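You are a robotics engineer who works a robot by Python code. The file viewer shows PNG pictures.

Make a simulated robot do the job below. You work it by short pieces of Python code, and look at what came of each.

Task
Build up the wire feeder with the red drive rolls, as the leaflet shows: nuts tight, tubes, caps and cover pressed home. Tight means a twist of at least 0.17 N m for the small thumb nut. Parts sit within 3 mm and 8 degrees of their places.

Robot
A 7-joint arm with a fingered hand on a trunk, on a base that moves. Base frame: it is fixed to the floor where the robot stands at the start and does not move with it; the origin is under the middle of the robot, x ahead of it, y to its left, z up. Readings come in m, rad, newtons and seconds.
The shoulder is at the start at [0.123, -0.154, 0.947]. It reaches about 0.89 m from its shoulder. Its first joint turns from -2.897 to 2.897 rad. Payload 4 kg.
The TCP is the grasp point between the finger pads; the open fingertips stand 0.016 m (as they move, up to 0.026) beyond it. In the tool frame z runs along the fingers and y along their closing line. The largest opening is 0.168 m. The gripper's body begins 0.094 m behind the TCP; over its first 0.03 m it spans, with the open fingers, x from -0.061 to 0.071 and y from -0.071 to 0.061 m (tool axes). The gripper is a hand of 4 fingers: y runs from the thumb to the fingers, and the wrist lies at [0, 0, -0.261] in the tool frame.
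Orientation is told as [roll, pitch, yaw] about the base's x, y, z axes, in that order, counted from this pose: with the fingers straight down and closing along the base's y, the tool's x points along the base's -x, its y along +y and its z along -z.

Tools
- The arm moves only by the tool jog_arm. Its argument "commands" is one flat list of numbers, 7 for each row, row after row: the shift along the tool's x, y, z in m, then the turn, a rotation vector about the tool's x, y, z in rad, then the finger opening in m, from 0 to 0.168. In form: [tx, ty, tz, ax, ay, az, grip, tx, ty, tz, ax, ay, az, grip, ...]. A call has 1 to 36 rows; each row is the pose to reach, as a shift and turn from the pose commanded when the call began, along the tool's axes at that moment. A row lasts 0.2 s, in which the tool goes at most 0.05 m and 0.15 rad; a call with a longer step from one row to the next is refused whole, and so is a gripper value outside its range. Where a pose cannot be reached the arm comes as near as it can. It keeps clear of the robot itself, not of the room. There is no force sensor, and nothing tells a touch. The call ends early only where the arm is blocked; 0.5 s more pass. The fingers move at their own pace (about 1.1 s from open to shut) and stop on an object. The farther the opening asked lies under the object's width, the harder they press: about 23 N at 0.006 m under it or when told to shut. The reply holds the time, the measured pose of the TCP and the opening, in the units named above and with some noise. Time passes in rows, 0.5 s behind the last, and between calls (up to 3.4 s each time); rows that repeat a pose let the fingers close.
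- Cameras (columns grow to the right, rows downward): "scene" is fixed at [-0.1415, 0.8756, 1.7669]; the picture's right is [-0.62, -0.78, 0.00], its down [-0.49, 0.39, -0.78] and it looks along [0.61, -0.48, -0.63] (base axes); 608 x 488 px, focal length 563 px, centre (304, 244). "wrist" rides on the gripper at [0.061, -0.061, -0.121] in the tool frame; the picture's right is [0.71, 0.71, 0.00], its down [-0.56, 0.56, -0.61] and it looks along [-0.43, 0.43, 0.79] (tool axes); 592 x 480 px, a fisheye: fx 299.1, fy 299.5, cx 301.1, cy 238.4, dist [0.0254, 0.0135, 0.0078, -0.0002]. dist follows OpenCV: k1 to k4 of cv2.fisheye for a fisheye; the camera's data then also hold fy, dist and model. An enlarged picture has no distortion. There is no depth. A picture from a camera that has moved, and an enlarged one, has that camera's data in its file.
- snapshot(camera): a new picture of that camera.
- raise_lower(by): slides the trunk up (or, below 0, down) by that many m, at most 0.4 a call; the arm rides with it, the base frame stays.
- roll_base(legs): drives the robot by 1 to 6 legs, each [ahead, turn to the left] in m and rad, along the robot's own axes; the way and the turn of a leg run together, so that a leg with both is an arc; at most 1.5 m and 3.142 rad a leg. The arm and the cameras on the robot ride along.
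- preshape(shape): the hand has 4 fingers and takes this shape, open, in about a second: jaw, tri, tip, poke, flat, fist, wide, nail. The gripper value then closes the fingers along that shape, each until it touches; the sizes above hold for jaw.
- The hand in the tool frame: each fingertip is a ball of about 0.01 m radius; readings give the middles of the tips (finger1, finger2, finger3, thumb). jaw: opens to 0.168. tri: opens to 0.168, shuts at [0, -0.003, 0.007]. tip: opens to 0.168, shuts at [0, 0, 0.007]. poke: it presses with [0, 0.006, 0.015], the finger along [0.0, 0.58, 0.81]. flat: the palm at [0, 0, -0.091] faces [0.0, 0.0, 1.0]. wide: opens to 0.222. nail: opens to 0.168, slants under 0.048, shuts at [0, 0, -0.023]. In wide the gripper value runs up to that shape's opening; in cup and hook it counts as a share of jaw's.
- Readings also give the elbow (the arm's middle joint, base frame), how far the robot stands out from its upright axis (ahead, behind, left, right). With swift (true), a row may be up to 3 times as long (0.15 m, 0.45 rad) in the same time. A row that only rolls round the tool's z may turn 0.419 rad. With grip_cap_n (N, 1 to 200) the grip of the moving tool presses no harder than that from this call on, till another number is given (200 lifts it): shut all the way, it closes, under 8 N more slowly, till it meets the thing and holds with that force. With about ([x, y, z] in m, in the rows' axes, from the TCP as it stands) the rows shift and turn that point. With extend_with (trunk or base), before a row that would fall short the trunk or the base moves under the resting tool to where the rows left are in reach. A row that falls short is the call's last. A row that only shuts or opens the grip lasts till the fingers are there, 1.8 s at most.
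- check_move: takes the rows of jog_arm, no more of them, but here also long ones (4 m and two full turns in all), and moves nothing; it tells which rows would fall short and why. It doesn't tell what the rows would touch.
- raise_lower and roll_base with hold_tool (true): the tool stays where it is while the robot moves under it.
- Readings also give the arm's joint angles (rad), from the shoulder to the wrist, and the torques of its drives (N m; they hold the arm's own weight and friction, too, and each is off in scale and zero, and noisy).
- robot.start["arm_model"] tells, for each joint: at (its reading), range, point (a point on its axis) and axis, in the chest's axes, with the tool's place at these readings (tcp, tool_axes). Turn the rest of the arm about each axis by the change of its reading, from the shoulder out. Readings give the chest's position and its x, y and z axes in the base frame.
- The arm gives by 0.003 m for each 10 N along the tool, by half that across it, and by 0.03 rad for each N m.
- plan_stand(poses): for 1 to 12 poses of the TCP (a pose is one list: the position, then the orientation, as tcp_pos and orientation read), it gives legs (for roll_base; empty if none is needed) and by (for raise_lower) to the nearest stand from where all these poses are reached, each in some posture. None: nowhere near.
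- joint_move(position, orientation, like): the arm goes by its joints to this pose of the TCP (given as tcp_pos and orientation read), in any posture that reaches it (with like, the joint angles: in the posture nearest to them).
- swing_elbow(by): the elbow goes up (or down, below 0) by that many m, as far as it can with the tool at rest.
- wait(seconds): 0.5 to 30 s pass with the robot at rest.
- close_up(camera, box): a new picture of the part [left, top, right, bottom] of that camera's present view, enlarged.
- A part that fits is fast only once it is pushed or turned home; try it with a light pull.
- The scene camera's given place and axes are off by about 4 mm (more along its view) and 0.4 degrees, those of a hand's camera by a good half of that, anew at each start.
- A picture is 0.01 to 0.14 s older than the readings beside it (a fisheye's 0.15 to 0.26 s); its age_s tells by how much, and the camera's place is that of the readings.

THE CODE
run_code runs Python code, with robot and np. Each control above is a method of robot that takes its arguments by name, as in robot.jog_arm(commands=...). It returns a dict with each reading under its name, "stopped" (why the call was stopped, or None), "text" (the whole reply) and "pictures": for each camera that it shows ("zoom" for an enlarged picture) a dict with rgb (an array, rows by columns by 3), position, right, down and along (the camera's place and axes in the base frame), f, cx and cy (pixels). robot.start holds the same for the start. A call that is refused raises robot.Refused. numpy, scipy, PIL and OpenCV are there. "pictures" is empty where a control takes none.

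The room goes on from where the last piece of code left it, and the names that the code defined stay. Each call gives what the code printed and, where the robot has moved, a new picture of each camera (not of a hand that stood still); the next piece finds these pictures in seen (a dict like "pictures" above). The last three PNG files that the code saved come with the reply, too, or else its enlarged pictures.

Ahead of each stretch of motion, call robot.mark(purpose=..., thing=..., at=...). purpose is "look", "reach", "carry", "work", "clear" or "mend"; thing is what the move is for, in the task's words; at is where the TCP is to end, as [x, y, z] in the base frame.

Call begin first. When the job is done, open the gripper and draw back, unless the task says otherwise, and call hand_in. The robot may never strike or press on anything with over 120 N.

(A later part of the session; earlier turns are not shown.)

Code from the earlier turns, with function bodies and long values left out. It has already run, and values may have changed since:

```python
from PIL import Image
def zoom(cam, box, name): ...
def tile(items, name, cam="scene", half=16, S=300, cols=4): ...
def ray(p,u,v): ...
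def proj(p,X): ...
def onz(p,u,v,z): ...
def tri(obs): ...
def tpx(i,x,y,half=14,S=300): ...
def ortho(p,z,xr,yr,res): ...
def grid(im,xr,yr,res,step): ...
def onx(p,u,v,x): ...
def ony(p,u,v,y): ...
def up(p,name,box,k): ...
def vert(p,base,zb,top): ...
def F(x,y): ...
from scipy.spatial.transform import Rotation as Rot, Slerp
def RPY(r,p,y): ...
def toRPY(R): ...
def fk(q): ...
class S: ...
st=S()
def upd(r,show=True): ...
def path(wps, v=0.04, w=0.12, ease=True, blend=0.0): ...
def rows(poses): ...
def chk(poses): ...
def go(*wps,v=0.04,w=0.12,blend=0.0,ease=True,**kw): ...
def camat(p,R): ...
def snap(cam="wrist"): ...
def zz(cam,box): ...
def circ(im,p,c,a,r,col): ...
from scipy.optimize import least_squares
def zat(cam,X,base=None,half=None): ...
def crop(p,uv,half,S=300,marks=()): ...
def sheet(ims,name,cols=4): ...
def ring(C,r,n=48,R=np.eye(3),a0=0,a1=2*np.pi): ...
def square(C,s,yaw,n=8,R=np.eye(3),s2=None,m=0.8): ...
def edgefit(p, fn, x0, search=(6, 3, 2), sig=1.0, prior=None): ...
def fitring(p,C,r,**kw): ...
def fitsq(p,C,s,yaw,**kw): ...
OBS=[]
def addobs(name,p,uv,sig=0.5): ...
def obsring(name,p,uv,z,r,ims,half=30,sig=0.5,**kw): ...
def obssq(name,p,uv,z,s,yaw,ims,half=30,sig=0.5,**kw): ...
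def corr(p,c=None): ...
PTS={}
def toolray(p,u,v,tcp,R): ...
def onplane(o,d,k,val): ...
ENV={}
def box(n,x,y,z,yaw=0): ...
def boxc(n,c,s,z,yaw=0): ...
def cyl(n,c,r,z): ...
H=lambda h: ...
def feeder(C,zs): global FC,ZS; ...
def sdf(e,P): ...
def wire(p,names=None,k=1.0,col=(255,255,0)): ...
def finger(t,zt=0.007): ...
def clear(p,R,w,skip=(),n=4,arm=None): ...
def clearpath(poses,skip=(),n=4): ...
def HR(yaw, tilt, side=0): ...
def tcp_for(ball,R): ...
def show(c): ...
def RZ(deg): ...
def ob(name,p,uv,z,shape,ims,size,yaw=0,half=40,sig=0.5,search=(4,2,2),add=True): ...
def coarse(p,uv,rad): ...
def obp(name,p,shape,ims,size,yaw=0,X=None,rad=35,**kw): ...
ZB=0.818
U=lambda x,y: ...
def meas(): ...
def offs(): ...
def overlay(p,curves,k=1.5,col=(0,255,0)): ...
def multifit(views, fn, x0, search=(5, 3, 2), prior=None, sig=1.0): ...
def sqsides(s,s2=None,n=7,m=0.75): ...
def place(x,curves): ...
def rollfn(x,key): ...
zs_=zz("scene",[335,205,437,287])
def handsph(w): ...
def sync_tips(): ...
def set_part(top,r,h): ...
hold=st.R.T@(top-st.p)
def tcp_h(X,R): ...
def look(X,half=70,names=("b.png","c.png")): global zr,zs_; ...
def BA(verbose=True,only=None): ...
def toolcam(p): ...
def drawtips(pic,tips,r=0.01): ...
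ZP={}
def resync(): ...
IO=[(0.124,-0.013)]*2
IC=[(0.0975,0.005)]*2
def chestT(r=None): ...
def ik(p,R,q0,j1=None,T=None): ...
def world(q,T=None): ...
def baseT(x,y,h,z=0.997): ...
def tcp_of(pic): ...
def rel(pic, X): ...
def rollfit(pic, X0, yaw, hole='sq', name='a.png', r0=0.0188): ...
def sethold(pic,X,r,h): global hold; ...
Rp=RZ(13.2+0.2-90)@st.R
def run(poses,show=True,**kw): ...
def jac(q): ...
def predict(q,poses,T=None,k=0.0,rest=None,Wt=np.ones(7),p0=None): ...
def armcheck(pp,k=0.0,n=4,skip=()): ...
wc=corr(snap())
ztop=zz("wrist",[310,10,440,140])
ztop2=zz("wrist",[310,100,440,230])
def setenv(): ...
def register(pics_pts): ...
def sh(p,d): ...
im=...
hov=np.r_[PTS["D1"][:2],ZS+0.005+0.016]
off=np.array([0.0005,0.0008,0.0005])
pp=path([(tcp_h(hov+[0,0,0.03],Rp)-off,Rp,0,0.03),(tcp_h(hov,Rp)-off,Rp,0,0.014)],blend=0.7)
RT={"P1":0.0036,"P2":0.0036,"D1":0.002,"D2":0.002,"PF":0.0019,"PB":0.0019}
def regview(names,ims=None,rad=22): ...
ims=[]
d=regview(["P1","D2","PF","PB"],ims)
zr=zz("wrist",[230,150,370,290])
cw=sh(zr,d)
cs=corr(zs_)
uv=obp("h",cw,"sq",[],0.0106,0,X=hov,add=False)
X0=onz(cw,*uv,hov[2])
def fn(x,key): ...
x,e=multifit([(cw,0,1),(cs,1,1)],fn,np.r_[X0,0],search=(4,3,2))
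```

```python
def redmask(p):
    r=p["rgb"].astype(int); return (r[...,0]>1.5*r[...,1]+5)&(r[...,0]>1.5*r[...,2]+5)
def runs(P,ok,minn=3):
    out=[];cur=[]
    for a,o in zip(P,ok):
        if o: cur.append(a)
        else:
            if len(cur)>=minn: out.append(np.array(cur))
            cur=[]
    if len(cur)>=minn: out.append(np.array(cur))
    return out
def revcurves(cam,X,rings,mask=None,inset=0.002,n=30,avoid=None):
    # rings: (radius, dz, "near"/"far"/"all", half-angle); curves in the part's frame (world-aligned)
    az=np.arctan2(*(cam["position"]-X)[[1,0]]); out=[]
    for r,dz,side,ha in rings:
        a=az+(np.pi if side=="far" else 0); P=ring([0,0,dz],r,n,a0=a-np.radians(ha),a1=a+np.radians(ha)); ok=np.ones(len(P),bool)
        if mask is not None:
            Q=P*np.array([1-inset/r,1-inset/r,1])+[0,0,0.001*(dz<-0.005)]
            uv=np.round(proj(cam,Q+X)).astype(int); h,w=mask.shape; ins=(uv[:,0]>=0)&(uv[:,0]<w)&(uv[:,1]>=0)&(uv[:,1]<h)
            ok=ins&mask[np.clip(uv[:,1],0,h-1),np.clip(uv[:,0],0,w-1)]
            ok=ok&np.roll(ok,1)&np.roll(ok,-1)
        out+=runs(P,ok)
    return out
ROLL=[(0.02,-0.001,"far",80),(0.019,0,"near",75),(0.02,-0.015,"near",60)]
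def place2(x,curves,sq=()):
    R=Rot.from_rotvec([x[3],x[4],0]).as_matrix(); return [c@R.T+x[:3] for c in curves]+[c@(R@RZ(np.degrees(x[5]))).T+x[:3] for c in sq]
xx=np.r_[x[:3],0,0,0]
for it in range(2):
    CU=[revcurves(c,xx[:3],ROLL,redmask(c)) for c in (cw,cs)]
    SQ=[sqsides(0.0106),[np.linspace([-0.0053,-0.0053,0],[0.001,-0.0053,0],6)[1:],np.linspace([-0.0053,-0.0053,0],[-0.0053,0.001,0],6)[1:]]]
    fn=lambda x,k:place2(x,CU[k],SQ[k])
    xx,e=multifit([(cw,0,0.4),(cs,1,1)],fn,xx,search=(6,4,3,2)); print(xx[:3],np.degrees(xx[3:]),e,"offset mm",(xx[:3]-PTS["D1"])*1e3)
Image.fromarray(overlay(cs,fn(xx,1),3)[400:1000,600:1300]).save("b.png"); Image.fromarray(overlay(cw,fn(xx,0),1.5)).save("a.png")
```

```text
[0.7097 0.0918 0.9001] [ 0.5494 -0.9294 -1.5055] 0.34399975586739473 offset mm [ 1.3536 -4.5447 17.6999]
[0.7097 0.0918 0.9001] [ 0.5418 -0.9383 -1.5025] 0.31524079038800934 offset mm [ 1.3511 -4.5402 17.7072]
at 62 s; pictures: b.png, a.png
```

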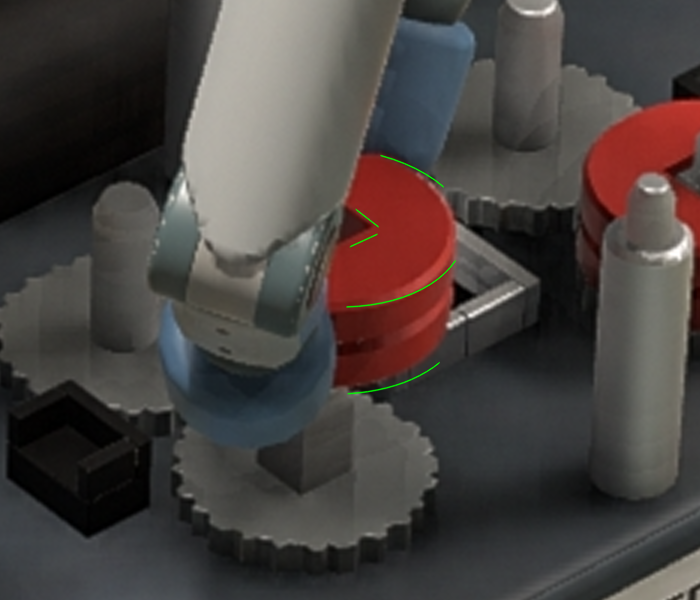

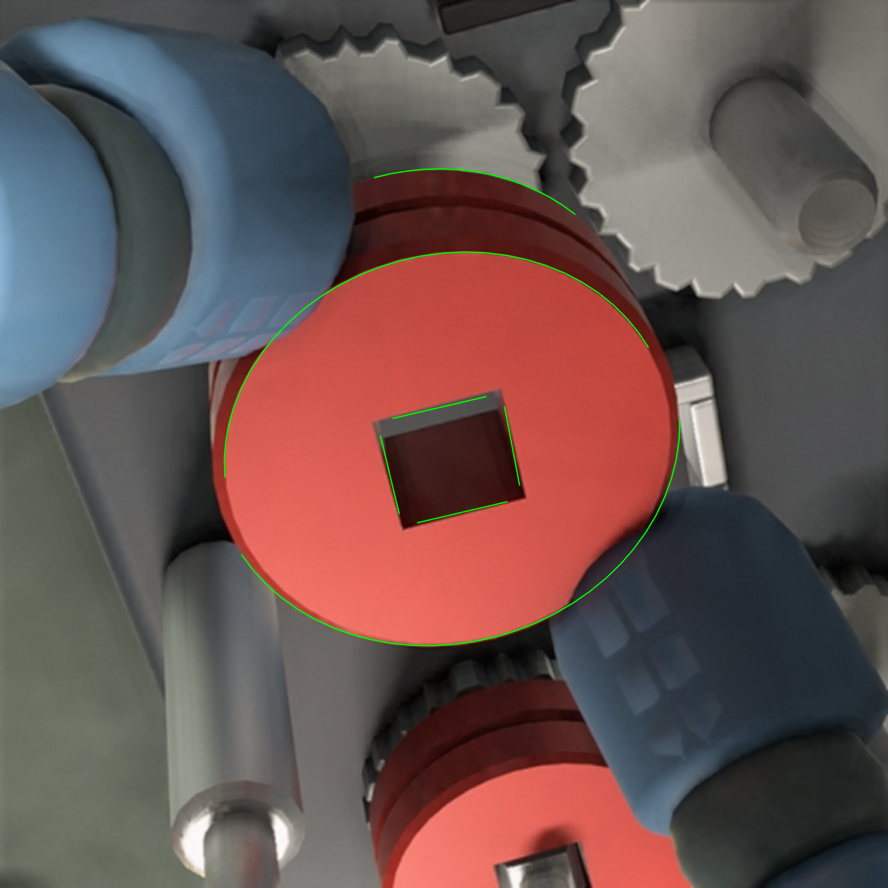

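```python
X1=np.array([0.7096,0.0937,0.9030])
y=np.r_[X1,0,0,0,0.0195,0.0185,0.015,0.0107]
for it in range(2):
    base=[(y[6],-0.001,"far",80),(y[7],0,"near",75),(y[6],-y[8]+0.001,"near",60)]; y0=y.copy()
    CU=[[revcurves(c,y[:3],[b],redmask(c)) for b in base] for c in (cw,cs)]
    def fn(x,k):
        cu=[c*[x[6]/y0[6],x[6]/y0[6],1] for c in CU[k][0]]+[c*[x[7]/y0[7],x[7]/y0[7],1] for c in CU[k][1]]+[c*[x[6]/y0[6],x[6]/y0[6],(x[8]-0.001)/(y0[8]-0.001)] for c in CU[k][2]]
        return place2(x,cu,[s*x[9]/0.0106 for s in SQ[k]])
    y,e=multifit([(cw,0,0.4),(cs,1,1)],fn,y,search=(5,4,3,2)); print(y[:3],np.degrees(y[3:6]),y[6:],e,"offset mm",(y[:3]-PTS["D1"])*1e3)
Image.fromarray(overlay(cs,fn(y,1),3)[400:1000,600:1300]).save("b.png"); Image.fromarray(overlay(cw,fn(y,0),1.5)).save("a.png")
```

```text
[0.7096 0.093  0.902 ] [ 0.1602 -0.9361 -0.0453] [0.0196 0.0186 0.016  0.0108] 0.1417903234772326 offset mm [ 1.2631 -3.3559 19.5769]
[0.7096 0.093  0.902 ] [ 0.1415 -0.9679 -0.0312] [0.0196 0.0186 0.016  0.0108] 0.13758786102383272 offset mm [ 1.2634 -3.3593 19.5697]
at 62 s; pictures: b.png, a.png
```

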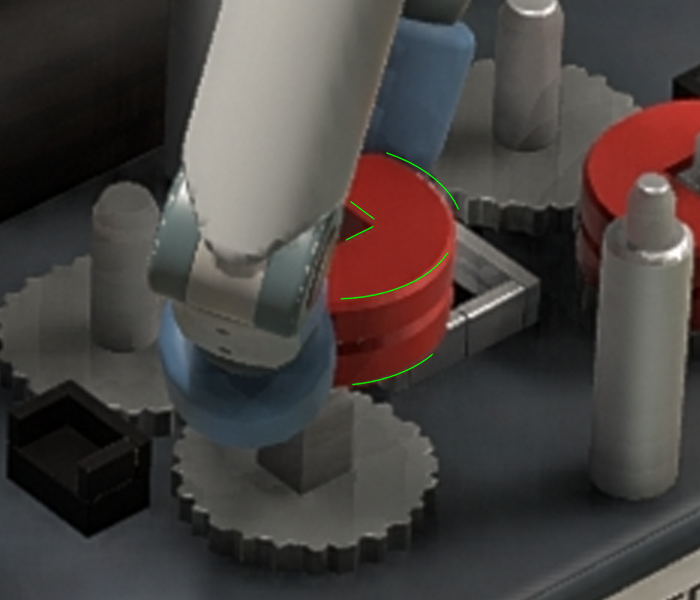

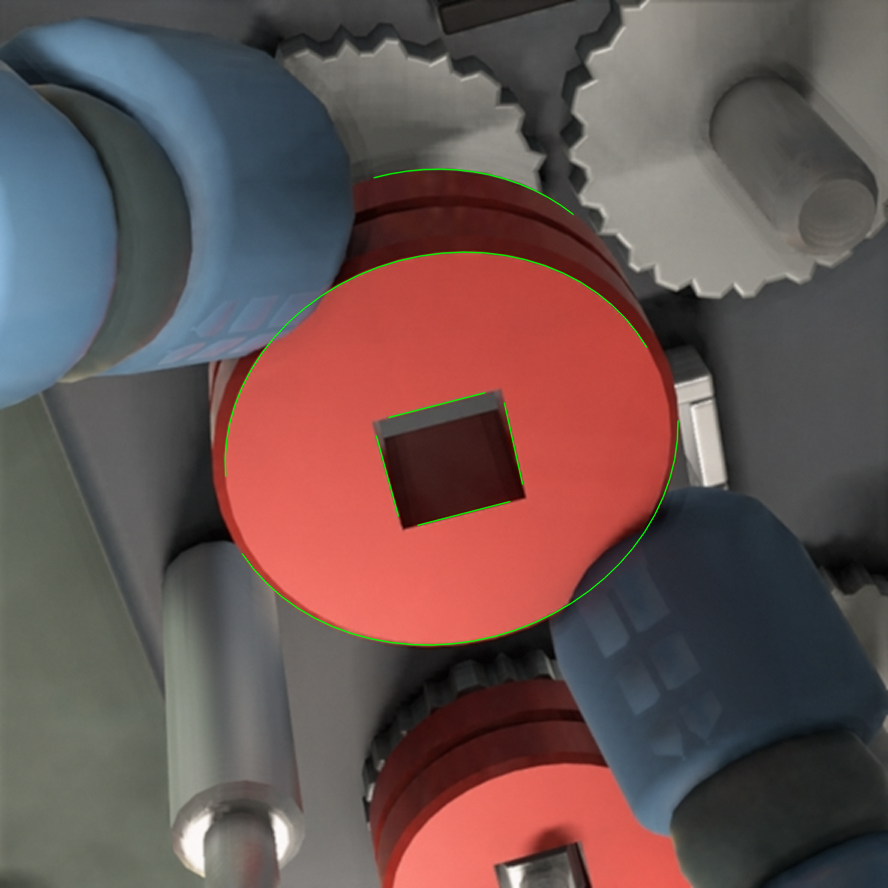

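```python
P0=st.p+[-0.0014,0.0031,0]; Rq=RZ(0.3)@st.R
r=go((P0+[0,0,-0.001],Rq,0,0.004),(P0+[0,0,-0.026],Rq,0),v=0.007)
look(PTS["D1"],90)
```

```text
stopped None | tcp [0.708  0.0977 0.8804] rpy [0.045, 0.167, -2.555] w 0.0354 | err mm [ 1.3 -1.4  0.1] rot [-0.    -0.002 -0.002]
  q [0.485, 0.527, 0.621, 1.255, 0.084, 1.096, 1.45] tau [0.04, -0.4, -16.57, -8.02, -0.11, -0.54, -0.02] elbow [0.4174, -0.0591, 1.189] chest [0.1822, -0.3567, 0.9972]
  tips [[0.0984, 0.0008, 0.0044], [-0.0005, 0.0274, 0.006], [-0.0977, -0.0004, 0.0047], [-0.0005, -0.0248, 0.0061]]
at 64 s; pictures: scene, wrist, b.png, c.png
```

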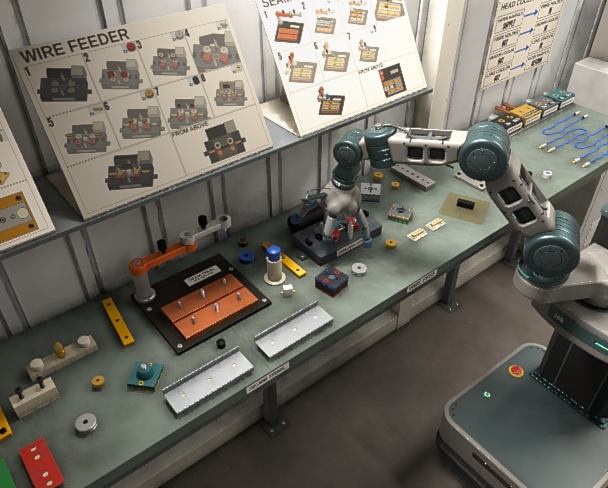

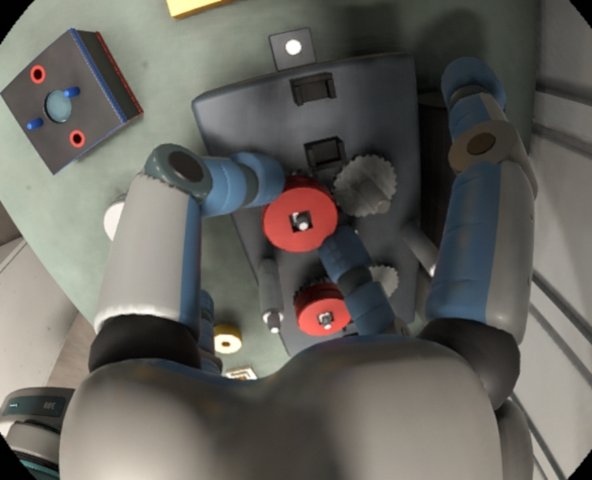

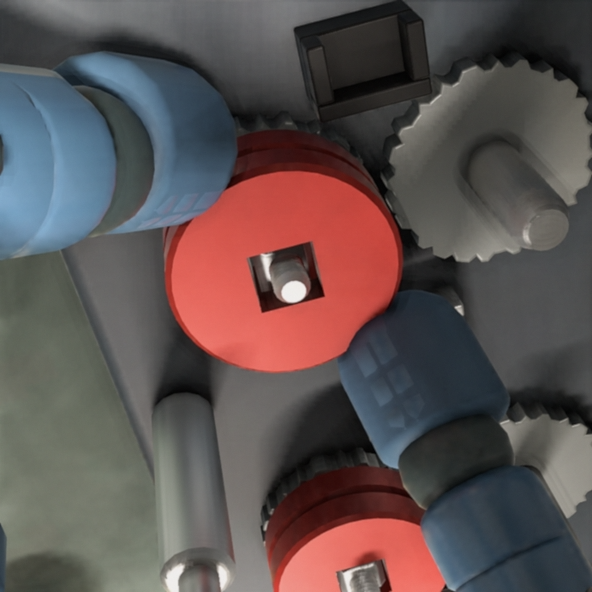

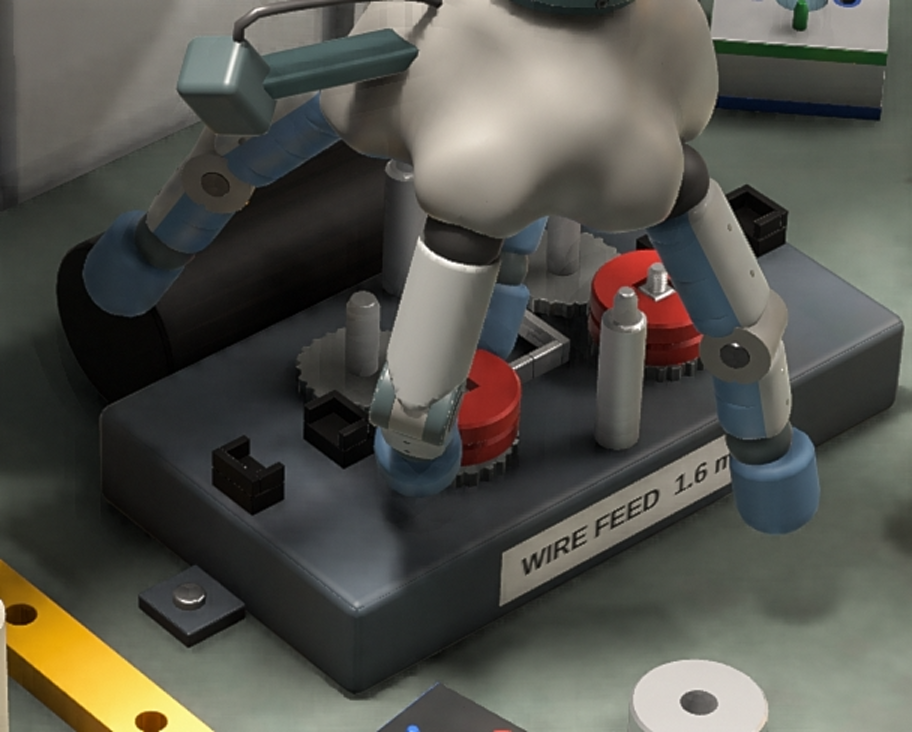

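```python
def release(g,dz=0.0,n=1):
    P=st.p+[0,0,dz]; pre=[(P,st.R,st.g)] if dz else []
    r=run(pre+[(P,st.R,g)]*n); st.part=None; st.held=0; sync_tips(); return r
robot.mark(purpose="clear",thing="red drive roll",at=[float(x) for x in st.p+[0,0,0.05]])
r=release(0.052,-0.0015,2)
cyl("rollD1",PTS["D1"],0.02,(ZS-0.0245,ZS-0.0085)); cyl("rollD2",PTS["D2"],0.02,(ZS-0.0245,ZS-0.0085))
ZB=0.819; box("bench",(0.487,0.93),(-1.5,1.5),(ZB-0.035,ZB)); cyl("grey1",PTS["grey1"],0.02,H(0.016))
Rg=HR(180,-17); Tg=tcp_for(np.r_[PTS["grey1"][:2]+[-0.004,0],ZB+0.0125],Rg)
pp=path([(st.p+[-0.002,0,0.052],st.R,0.052,0.025),([0.62,0.102,0.935],Rg,0.054),(Tg+[0,0,0.06],Rg,0.054),(Tg+[0,0,0.025],Rg,0.054,0.02)],blend=0.6,w=0.14)
print(show(clearpath(pp,n=6))); armcheck(pp)
st.idle=IO; print(show(clearpath(pp,n=6))); print("grasp",show(clear(Tg,Rg,0.054,n=5)))
chk(pp)
```

```text
stopped None | tcp [0.708  0.0984 0.8789] rpy [0.045, 0.167, -2.553] w 0.0553 | err mm [ 1.3 -0.7  0.1] rot [-0.    -0.002  0.   ]
  q [0.483, 0.527, 0.623, 1.258, 0.082, 1.091, 1.452] tau [0.38, -0.41, -15.62, -7.58, 0.07, -0.3, -0.02] elbow [0.4209, -0.054, 1.187] chest [0.1821, -0.3568, 0.9972]
  tips [[0.1227, -0.0005, -0.0119], [-0.0001, 0.0353, 0.0057], [-0.1248, 0.0001, -0.0119], [0.0001, -0.0363, 0.0058]]
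rollD1/f2 3.1 socket/f2 6.3 cube/thumb 6.6 pinF/f2 9.0 block/thumb 10.2 gD1/f2 12.9
end q [0.12 0.73 0.36 1.77 0.27 0.77 2.06] j5 at [0.4531 0.0767 1.1504] cube/thumb 6.6 rollD1/f2 6.6 pinF/f2 9.6 socket/f2 14.0
rollD1/f2 3.1 socket/f2 6.3 cube/thumb 6.6 pinF/f2 9.0 block/thumb 10.2 gD1/f2 12.9
grasp cube/thumb -7.0 D1/idle1 -5.8 bench/f2 2.0 rollD1/idle1 2.4 grey1/f2 6.9
11 rows: every row is in reach
fingertips at the last pose, as now bent (base frame): [[0.704, 0.101, 0.911], [0.591, 0.065, 0.858], [0.468, 0.101, 0.839], [0.592, 0.137, 0.858]]
at 65 s; pictures: scene, wrist
```

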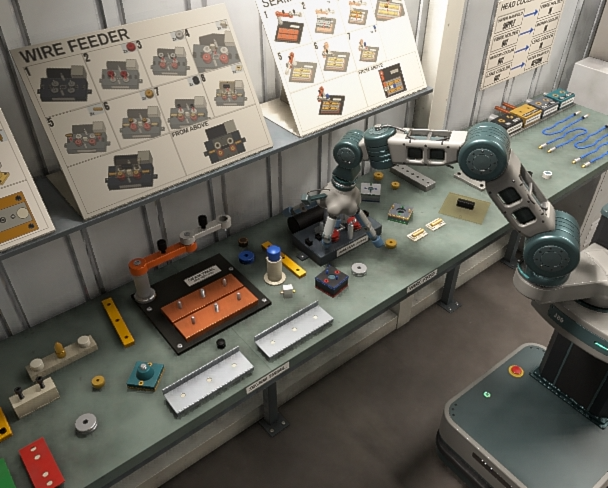

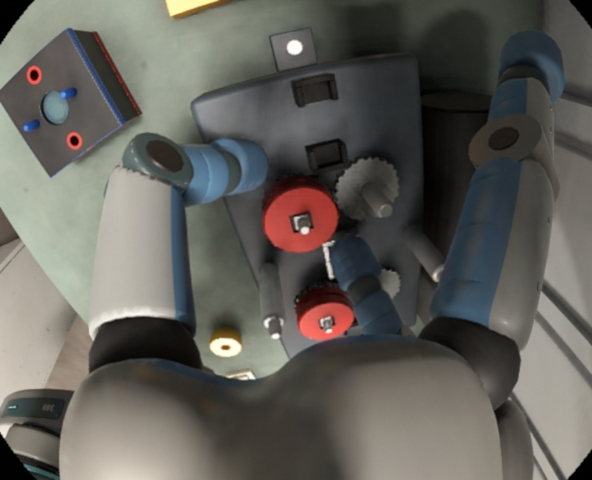

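```python
def finger(t,zt=0.007):
    b=np.array([0.045,-0.093]);e=np.array([t,zt]);d=np.linalg.norm(e-b);L1,L2=0.055,0.059
    a=np.arccos(np.clip((L1*L1+d*d-L2*L2)/(2*L1*d),-1,1)); g=np.arctan2(e[0]-b[0],e[1]-b[1])
    k=b+L1*np.array([np.sin(g+a),np.cos(g+a)]); u=(k-e)/np.linalg.norm(k-e); o=np.array([-u[1],u[0]]); o*=np.sign(o[0])
    pts=[e,e+u*0.004+o*0.002,e+u*0.011+o*0.002]+[e+(k-e)*s for s in (0.4,0.55,0.7,0.85,1)]+[k+(b-k)*s for s in (0.33,0.66,1)]
    return np.array(pts),np.array([0.0103,0.0125,0.0125,0.0105,0.0105,0.0105,0.012,0.014,0.012,0.012,0.012])
res=[]; st.idle=IO
for tilt in (-14,-16,-18):
  for side in (-6,-3,0,3,6):
    for yaw in np.arange(140,221,4):
      for ox in (0,0.004):
        for oy in (-0.003,0,0.003):
            R=HR(yaw,tilt,side); b=np.r_[PTS["grey1"][:2],ZB+0.0125+0.026*abs(np.sin(np.radians(side)))*0.5]+RZ(yaw)@np.array([ox,oy,0])
            c=clear(tcp_for(b,R),R,0.049,skip=["grey1"],n=2); res.append((c[0][0],tilt,side,yaw,ox,oy,c))
res.sort(key=lambda x:-x[0])
for x in res[:10]: print(np.array(x[:6]),show(x[6]))
print()
res=[]
for tilt in (-8,-5,0,5,8):
    for yaw in np.arange(120,300,5):
        R=HR(yaw,tilt); b=np.r_[PTS["grey1"][:2],ZB+0.0125]
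        st.idle=IO; c=clear(tcp_for(b,R),R,0.052,skip=["grey1","bench"],n=1); st.idle=IC; c2=clear(tcp_for(b,R),R,0.034,skip=["grey1","bench"],n=1)
        res.append((min(c[0][0],c2[0][0]+4),tilt,yaw,c+c2))
res.sort(key=lambda x:-x[0]); st.idle=IO
for x in res[:10]: print(np.array(x[:3]),show(x[3]))
```

```text
[  2.2   -14.      0.    196.      0.004   0.003] bench/f2 2.2 cube/thumb 3.1
[  2.2   -14.      0.    200.      0.004   0.   ] bench/f2 2.2 cube/thumb 3.7
[  2.2   -16.      0.    196.      0.004   0.003] bench/f2 2.2 cube/thumb 3.6
[  1.8   -18.      0.    196.      0.004   0.   ] bench/idle3 1.8 cube/thumb 1.9
[  1.6   -14.      0.    200.      0.004   0.003] bench/idle3 1.6 cube/thumb 5.8
[  1.5   -16.      0.    196.      0.004   0.   ] cube/thumb 1.5 bench/f2 2.2
[  1.5   -16.      0.    200.      0.004  -0.003] cube/thumb 1.5 bench/idle3 2.0
[  1.3   -14.      0.    200.      0.004  -0.003] cube/thumb 1.3 bench/f2 2.2
[  1.3   -18.      0.    192.      0.004   0.003] cube/thumb 1.3 bench/f2 2.2
[  1.    -14.      0.    196.      0.004   0.   ] cube/thumb 1.0 bench/f2 2.2

[ 10.3  -8.  235. ] postF/f2 14.0 cube/idle1 6.3
[ 10.2  -8.  120. ] block/idle1 10.2 cube/idle3 12.0
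[ 10.1  -5.  235. ] postF/f2 12.6 cube/idle1 6.1
[  9.9   0.  235. ] postF/f2 10.6 cube/idle1 5.9
[  7.8   5.  295. ] cube/idle1 9.9 cube/idle1 3.8
[  7.8   8.  295. ] cube/idle1 9.8 cube/idle1 3.8
[  7.6  -8.  295. ] block/idle3 8.4 cube/idle1 3.6
[  7.6   0.  295. ] block/idle3 9.4 cube/idle1 3.6
[  7.4  -5.  295. ] block/idle3 8.6 cube/idle1 3.4
[  5.8  -8.  230. ] postF/f2 18.2 block/idle1 1.8
at 65 s; pictures: none, as the robot has not moved
```

```python
Rg=HR(196,-17); goff=RZ(196)@np.array([0.004,0.002,0]); Tg=tcp_for(np.r_[PTS["grey1"][:2],ZB+0.0125]+goff,Rg)
robot.mark(purpose="reach",thing="grey pressure roll",at=[float(x) for x in Tg])
pp=path([(st.p+[-0.002,0,0.052],st.R,0.052,0.025),([0.63,0.10,0.935],Rg,0.052),(Tg+[0,0,0.06],Rg,0.050),(Tg+[0,0,0.02],Rg,0.049,0.02)],blend=0.6,w=0.14)
print(show(clearpath(pp,n=6))); armcheck(pp); print("grasp",show(clear(Tg,Rg,0.049,n=5)))
if chk(pp): r=run(pp)
look(PTS["grey1"],110)
```

```text
rollD1/f2 3.4 cube/thumb 6.0 socket/f2 6.7 pinF/f2 8.8 block/thumb 10.5 grey1/thumb 10.7
end q [0.17 0.75 0.3  1.86 0.13 0.7  1.83] j5 at [0.4611 0.0483 1.149 ] cube/thumb 6.0 rollD1/f2 7.2 pinF/f2 8.8 grey1/thumb 10.7
grasp bench/f2 2.2 grey1/thumb 2.6 cube/thumb 3.2 rollD1/idle1 8.8 D1/idle1 17.7
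9 rows: every row is in reach
fingertips at the last pose, as now bent (base frame): [[0.7, 0.129, 0.906], [0.602, 0.064, 0.853], [0.473, 0.064, 0.834], [0.582, 0.133, 0.853]]
stopped None | tcp [0.5904 0.098  0.8569] rpy [0.0, 0.292, -2.865] w 0.0489 | err mm [ 0.5  0.1 -1.3] rot [-0.001  0.005 -0.003]
  q [0.168, 0.752, 0.304, 1.859, 0.133, 0.698, 1.827] tau [0.5, -0.11, -12.21, -7.02, 0.09, -0.55, -0.01] elbow [0.3065, -0.0664, 1.235] chest [0.1821, -0.3567, 0.9972]
  tips [[0.1236, -0.0002, -0.0132], [0.0003, 0.034, 0.007], [-0.1241, 0.0001, -0.0129], [-0.0006, -0.0343, 0.0072]]
at 68 s; pictures: scene, wrist, b.png, c.png
```

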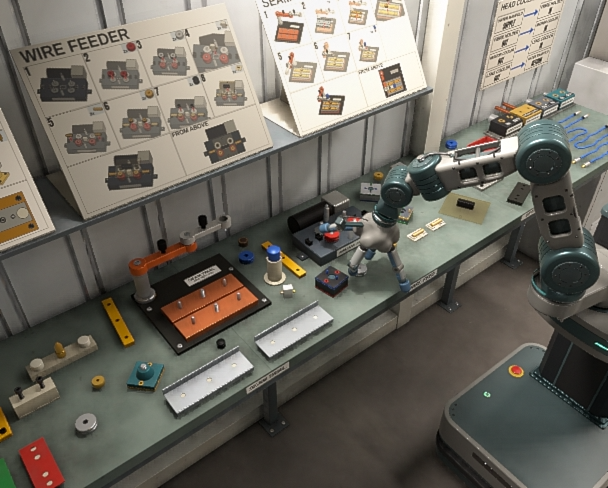

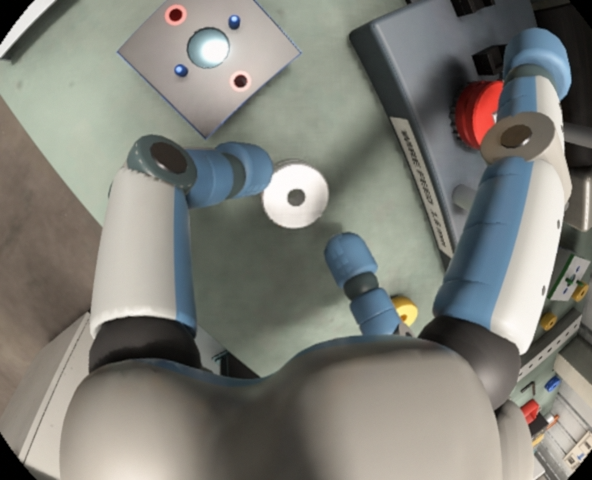

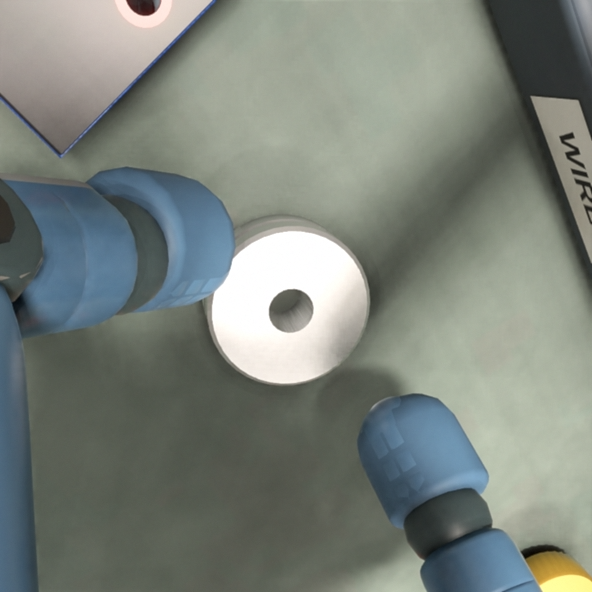

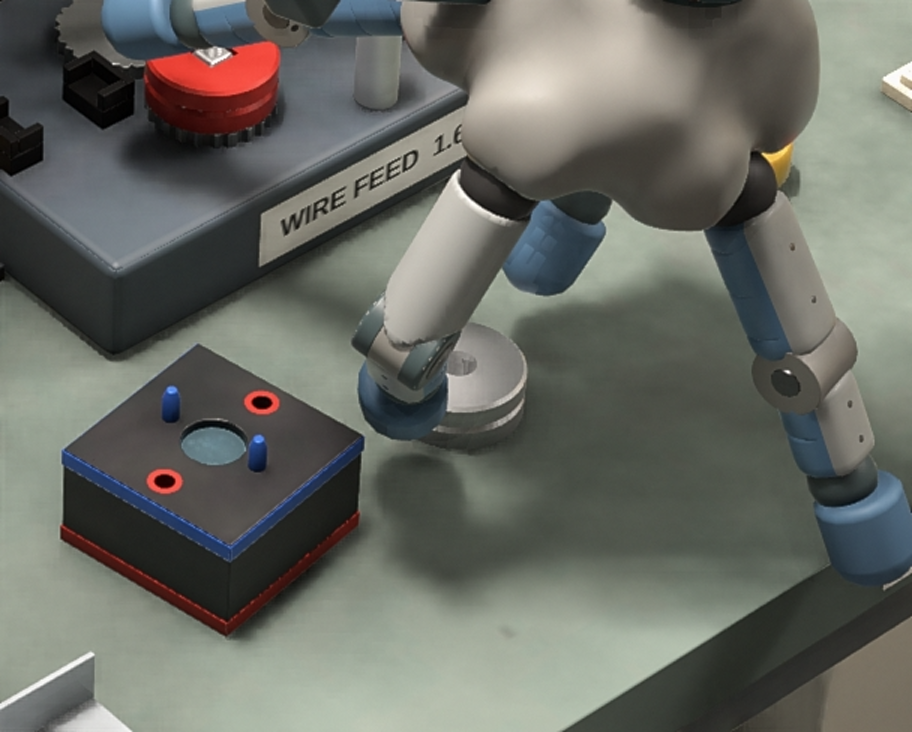

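```python
ims=[]; uv=obp("grey1",zr,"ring",ims,0.0053); Xv=onz(corr(zr),*uv,0.835); pv,Rv=tcp_of(zr)
print("cube corner",onz(corr(zr),61,157,0.851))
target=tcp_for(Xv+[0,0,-0.0035]+goff,Rg); T=st.p+(target-pv)*np.array([1,1,0]); T[2]=target[2]+0.0008
print(pv,st.p,T,Tg)
pp=path([(T+[0,0,0.010],Rg,0.049),(T,Rg,0.049)],v=0.008,blend=0.3); print(show(clearpath(pp,n=6)))
robot.mark(purpose="reach",thing="grey pressure roll",at=[float(x) for x in T])
r=run(pp+[(T,Rg,0.0)],grip_cap_n=10)
robot.mark(purpose="carry",thing="grey pressure roll",at=[0.745,0.0166,0.878])
r=go((T+[-0.001,-0.001,0.012],Rg,0,0.012),(T+[-0.002,-0.004,0.075],Rg,0),v=0.035)
look(PTS["grey1"]+[0,0,0.075],75)
```

```text
grey1 [0.5943 0.1028 0.8352] size 0.0051 yaw 0.0 e 0.04
cube corner [0.5747 0.1557 0.851 ]
[0.59   0.0976 0.855 ] [0.5899 0.0979 0.8582] [0.5889 0.0994 0.839 ] [0.5899 0.0979 0.8382]
cube/thumb 2.3 bench/f2 3.0 grey1/thumb 4.4 rollD1/idle1 10.6 clipi1/idle1 19.5 D1/idle1 19.6
stopped None | tcp [0.5894 0.1    0.8383] rpy [-0.003, 0.293, -2.862] w 0.0332 | err mm [ 0.5  0.6 -0.7] rot [0.002 0.004 0.001]
  q [0.164, 0.756, 0.337, 1.883, 0.124, 0.641, 1.836] tau [0.85, 0.11, -11.02, -6.12, 0.39, -0.18, -0.05] elbow [0.3103, -0.0622, 1.2332] chest [0.1819, -0.3568, 0.9972]
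  tips [[0.1236, -0.0002, -0.0132], [0.0004, 0.0268, 0.0075], [-0.1241, 0.0001, -0.0129], [-0.0009, -0.0275, 0.0068]]
stopped None | tcp [0.5865 0.0963 0.9152] rpy [-0.001, 0.293, -2.862] w 0.0349 | err mm [-0.4  0.9  1.2] rot [-0.     0.004  0.001]
  q [0.18, 0.735, 0.202, 1.782, 0.159, 0.874, 1.794] tau [1.11, -0.83, -11.17, -8.19, 0.27, -0.51, -0.07] elbow [0.2871, -0.0818, 1.2493] chest [0.182, -0.3567, 0.9972]
  tips [[0.1026, 0.0004, 0.0021], [0.0, 0.0261, 0.0058], [-0.1047, 0.0, 0.0008], [0.0002, -0.0263, 0.0062]]
at 71 s; pictures: scene, wrist, b.png, c.png
```

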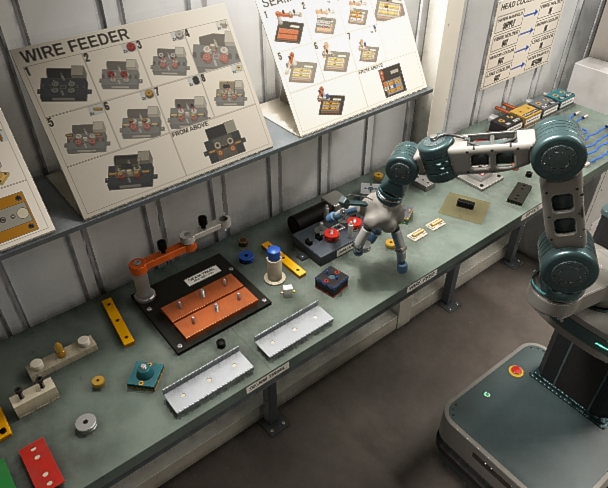

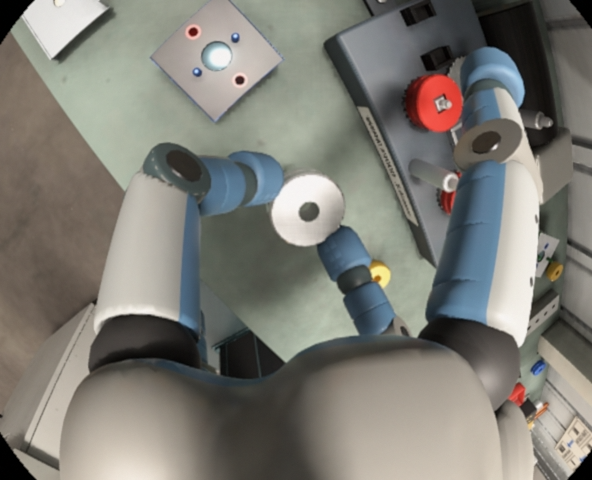

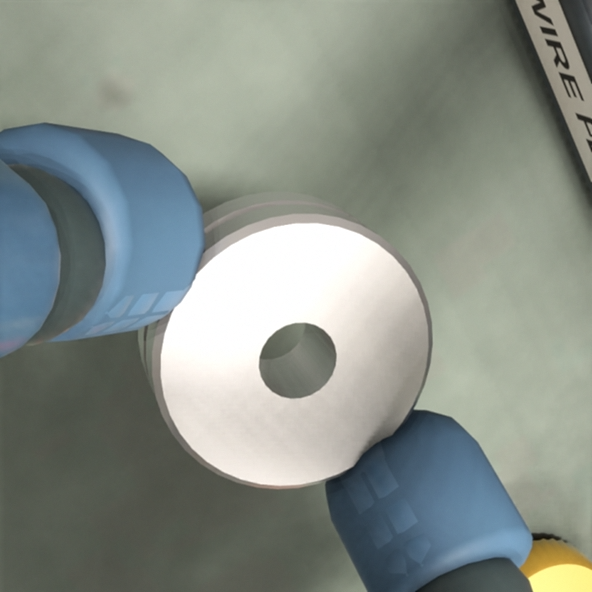

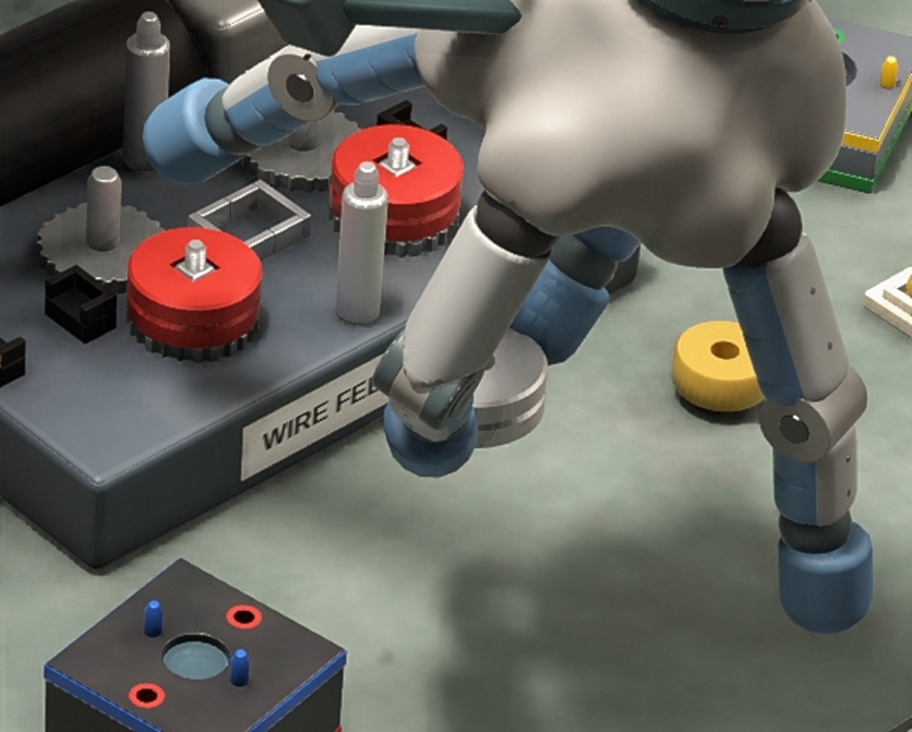

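```python
sync_tips(); st.held=0.034
def greyfit(cw,X0,cs=None,name="a.png",scene_arcs=None):
    uv=obp("h",cw,"ring",[],0.0052,X=X0,add=False); X0=onz(cw,*uv,X0[2]); x=np.r_[X0,0,0,0]
    az=np.degrees(np.arctan2(*(cw["position"]-X0)[[1,0]]))
    for it in range(2):
        CU=[[ring([0,0,0],0.0052,30),ring([0,0,-0.016],0.0052,12,a0=np.radians(az+140),a1=np.radians(az+220))]+revcurves(cw,x[:3],[(0.0186,0,"near",50),(0.0186,0,"far",55)])]
        if cs is not None: CU.append(scene_arcs)
        fn=lambda x,k:place2(x,CU[k])
        x,e=multifit([(cw,0,0.4)]+([(cs,1,1)] if cs is not None else []),fn,x,search=(8,5,3,2) if it==0 else (3,2),prior=[0,0,0,1,1,1])
    pv,Rv=tcp_of(zr); print("fit",x[:3],np.round(np.degrees(x[3:5]),1),round(e,2))
    im=overlay(cw,fn(x,0),1.2)
    if cs is not None:
        uv=proj(cs,x[:3])[0]; im=np.hstack([im,crop(cs,uv,70,im.shape[0],[(proj(cs,c),(0,255,0)) for c in fn(x,1)])])
    Image.fromarray(im).save(name); return x
pv,Rv=tcp_of(zr); x=greyfit(corr(zr),pv+Rv@np.array([0.004,0,0.004])); print(Rv.T@(x[:3]-pv))
```

```text
h [0.5921 0.0959 0.9126] size 0.0053 yaw 0.0 e 0.15
fit [0.5922 0.0955 0.9118] [-0.3  1.3] 0.19
[0.0049 0.0002 0.0051]
at 71 s; pictures: a.png
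```

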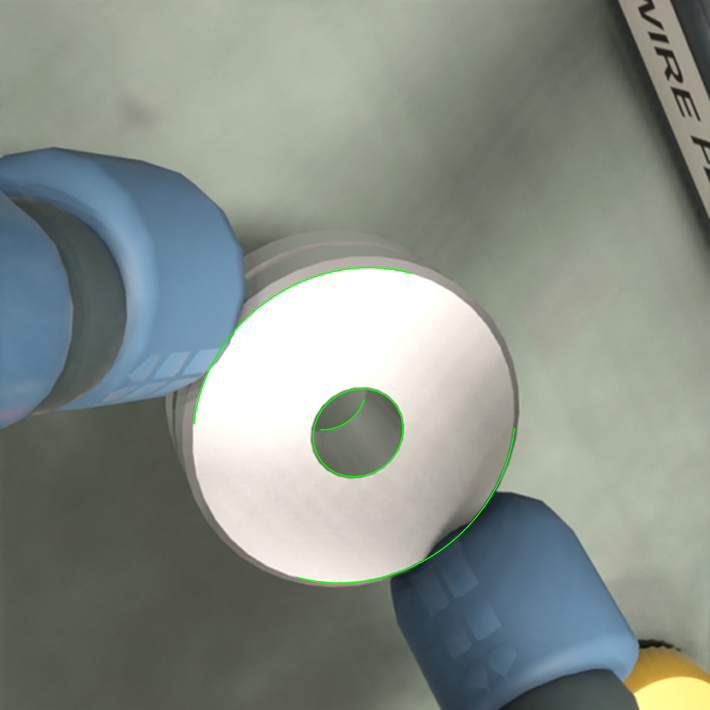

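```python
sethold(zr,x[:3],0.0196,0.016); ENV.pop("grey1",None); st.idle=IC
def level(x): return Rot.from_rotvec([-x[3],-x[4],0]).as_matrix()
Rp=RZ(-6)@level(x)@st.R; hov=np.r_[PTS["P2"][:2],PTS["P2"][2]+0.004+0.016]
pp=path([(tcp_h([0.64,0.04,0.945],Rp),Rp,0),(tcp_h(hov+[-0.02,0,0.032],Rp),Rp,0,0.035),(tcp_h(hov+[0,0,0.014],Rp),Rp,0,0.02),(tcp_h(hov,Rp),Rp,0,0.012)],blend=0.6)
print(show(clearpath(pp,n=7))); armcheck(pp)
print("seat",show(clear(tcp_h(np.r_[PTS["P2"][:2],ZS-0.0245+0.016],Rp),Rp,0.034,skip=["gP2","P2","gD2","rollD2"],n=6)))
if chk(pp) and clearpath(pp)[0][0]>3: 
    r=run(pp); look(hov-[0,0,0.02],100)
```

```text
hold [0.0049 0.0002 0.0051]
P2/part 5.5 block/idle3 13.6 rollD2/part 13.8 shelf/wrist 15.3 pinF/thumb 17.0 D2/part 17.9 leaf0/wrist 18.1
end q [0.47 0.7  0.46 1.46 0.11 0.91 1.68] j5 at [ 0.5946 -0.017   1.1799] P2/part 5.5 block/idle3 13.6 rollD2/part 13.8 shelf/wrist 15.3
seat socket/thumb -0.4 clipi2/f2 1.4 block/part 4.0 clipo2/f2 12.1 bench/idle3 12.6 motor/idle1 13.9
9 rows: every row is in reach
fingertips at the last pose, as now bent (base frame): [[0.841, 0.032, 0.937], [0.75, -0.01, 0.902], [0.646, -0.002, 0.874], [0.742, 0.041, 0.902]]
stopped None | tcp [0.7428 0.0161 0.9055] rpy [0.002, 0.315, -2.966] w 0.0356 | err mm [-0.8  0.3 -1.9] rot [-0.002  0.005  0.   ]
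  q [0.476, 0.696, 0.461, 1.452, 0.108, 0.916, 1.682] tau [-0.05, -0.64, -14.79, -8.33, 0.2, -0.73, 0.04] elbow [0.4002, -0.0934, 1.2148] chest [0.1822, -0.3567, 0.9972]
  tips [[0.0973, 0.0002, 0.0043], [0.0, 0.0261, 0.0058], [-0.0978, -0.0002, 0.0042], [-0.0008, -0.0255, 0.0057]]
at 73 s; pictures: scene, wrist, b.png, c.png
```

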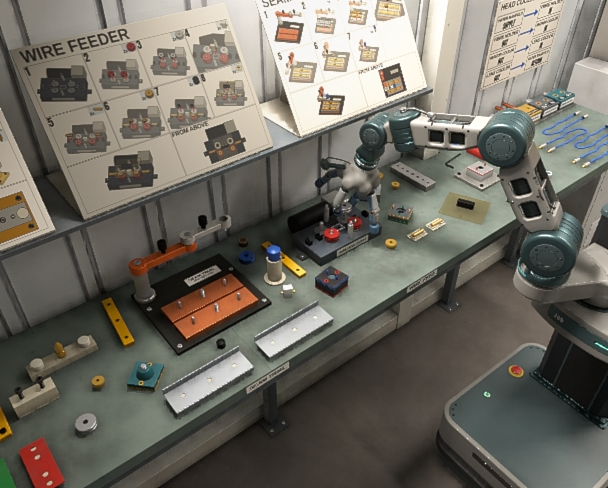

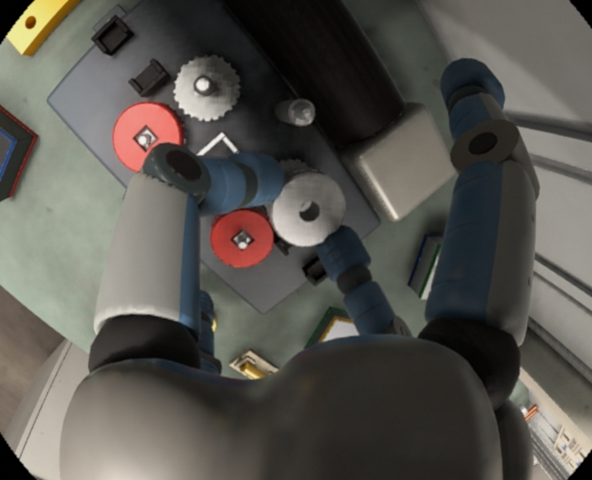

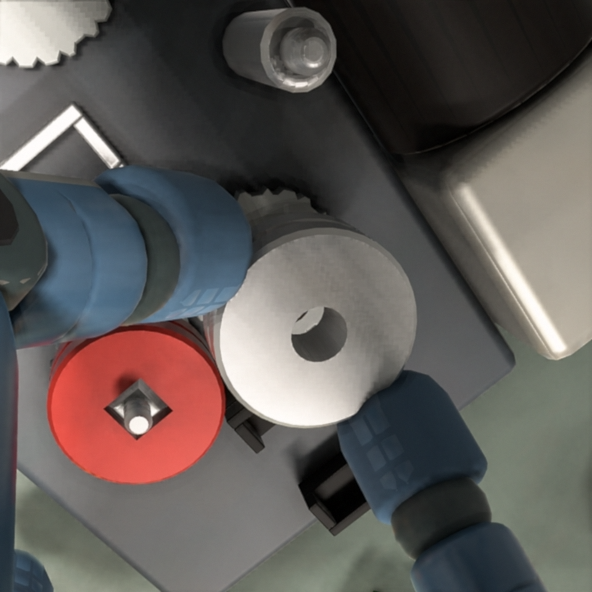

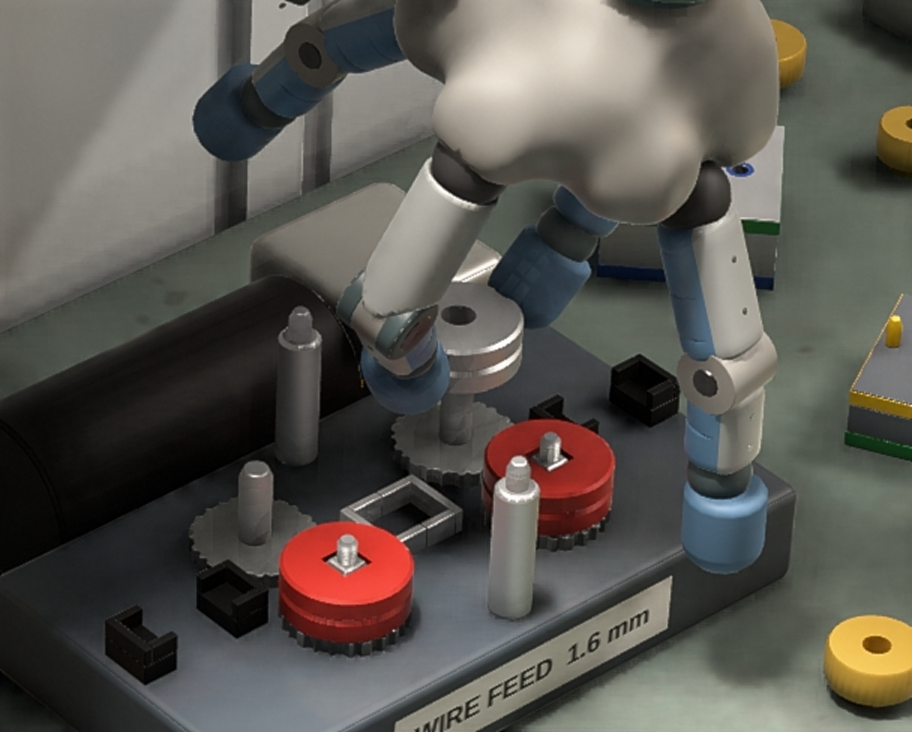

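```python
ims=[]; d=regview(["P1","D1","D2","PB"],ims); sheet(ims,"b.png",4)
zr=zz("wrist",[240,140,380,280]); cw=sh(zr,d); cs=corr(zs_)
a=obp("h",cw,"ring",[],0.0052,X=hov,add=False); b_=obp("h",cs,"ring",[],0.0052,X=hov,add=False,rad=8); X0,e=tri([(cw,*a),(cs,*b_)]); print(X0,e)
x=greyfit(cw,X0,cs,scene_arcs=[ring([0,0,0],0.0052,24)])
print("offset mm",(x[:3]-PTS["P2"])*1e3)
```

```text
shift mm [ 0.47 -0.64  1.82] res px [7.1, 3.6, 2.9, 4.9]
h [0.7511 0.0166 0.9041] size 0.0053 yaw 0.0 e 0.07
h [0.7501 0.0174 0.9041] size 0.0051 yaw 0.0 e 0.07
[0.7511 0.0163 0.9032] [0.0001, 0.0001]
h [0.7511 0.0162 0.9032] size 0.0054 yaw 0.0 e 0.07
fit [0.7511 0.0161 0.9031] [0.1 0.8] 0.29
offset mm [ 1.3573 -0.5768 18.9222]
at 73 s; pictures: b.png, a.png
```

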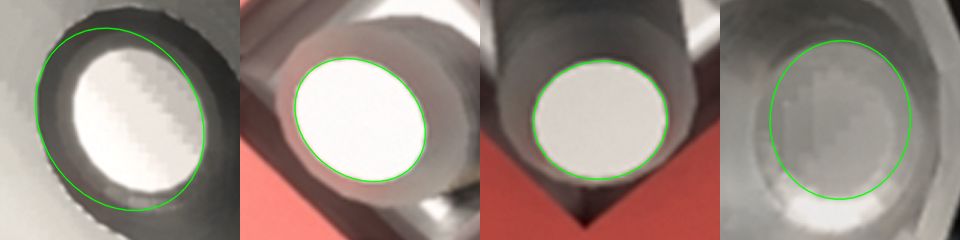

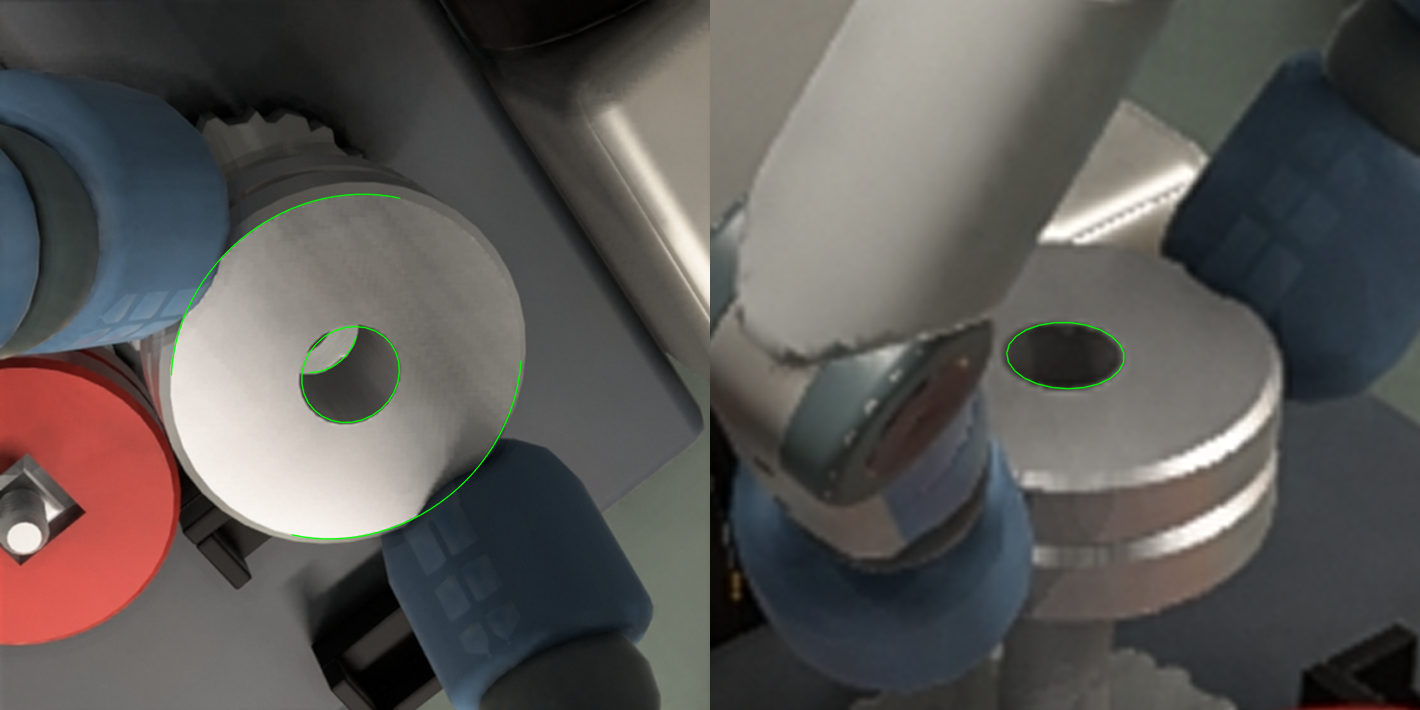

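```python
def move_h(dp,dR=np.eye(3)):
    X=st.p+st.R@hold+np.array(dp); R=dR@st.R; return tcp_h(X,R),R
P0,Rq=move_h([-0.0013,0.0006,0],level(x*0.7))
r=go((P0+[0,0,-0.0005],Rq,0,0.004),(P0+[0,0,-0.026],Rq,0),v=0.006)
look(PTS["P2"],90)
```

```text
stopped None | tcp [0.7422 0.0159 0.8817] rpy [0.003, 0.329, -2.968] w 0.0358 | err mm [-0.1 -0.5  0.3] rot [ 0.     0.001 -0.002]
  q [0.456, 0.723, 0.476, 1.518, 0.098, 0.822, 1.688] tau [0.16, 0.05, -14.86, -7.54, 0.1, -0.41, -0.02] elbow [0.3993, -0.0932, 1.2138] chest [0.1823, -0.3567, 0.9972]
  tips [[0.0973, 0.0002, 0.0043], [0.0, 0.0261, 0.0058], [-0.0978, -0.0002, 0.0042], [-0.0008, -0.0255, 0.0057]]
at 75 s; pictures: scene, wrist, b.png, c.png
```

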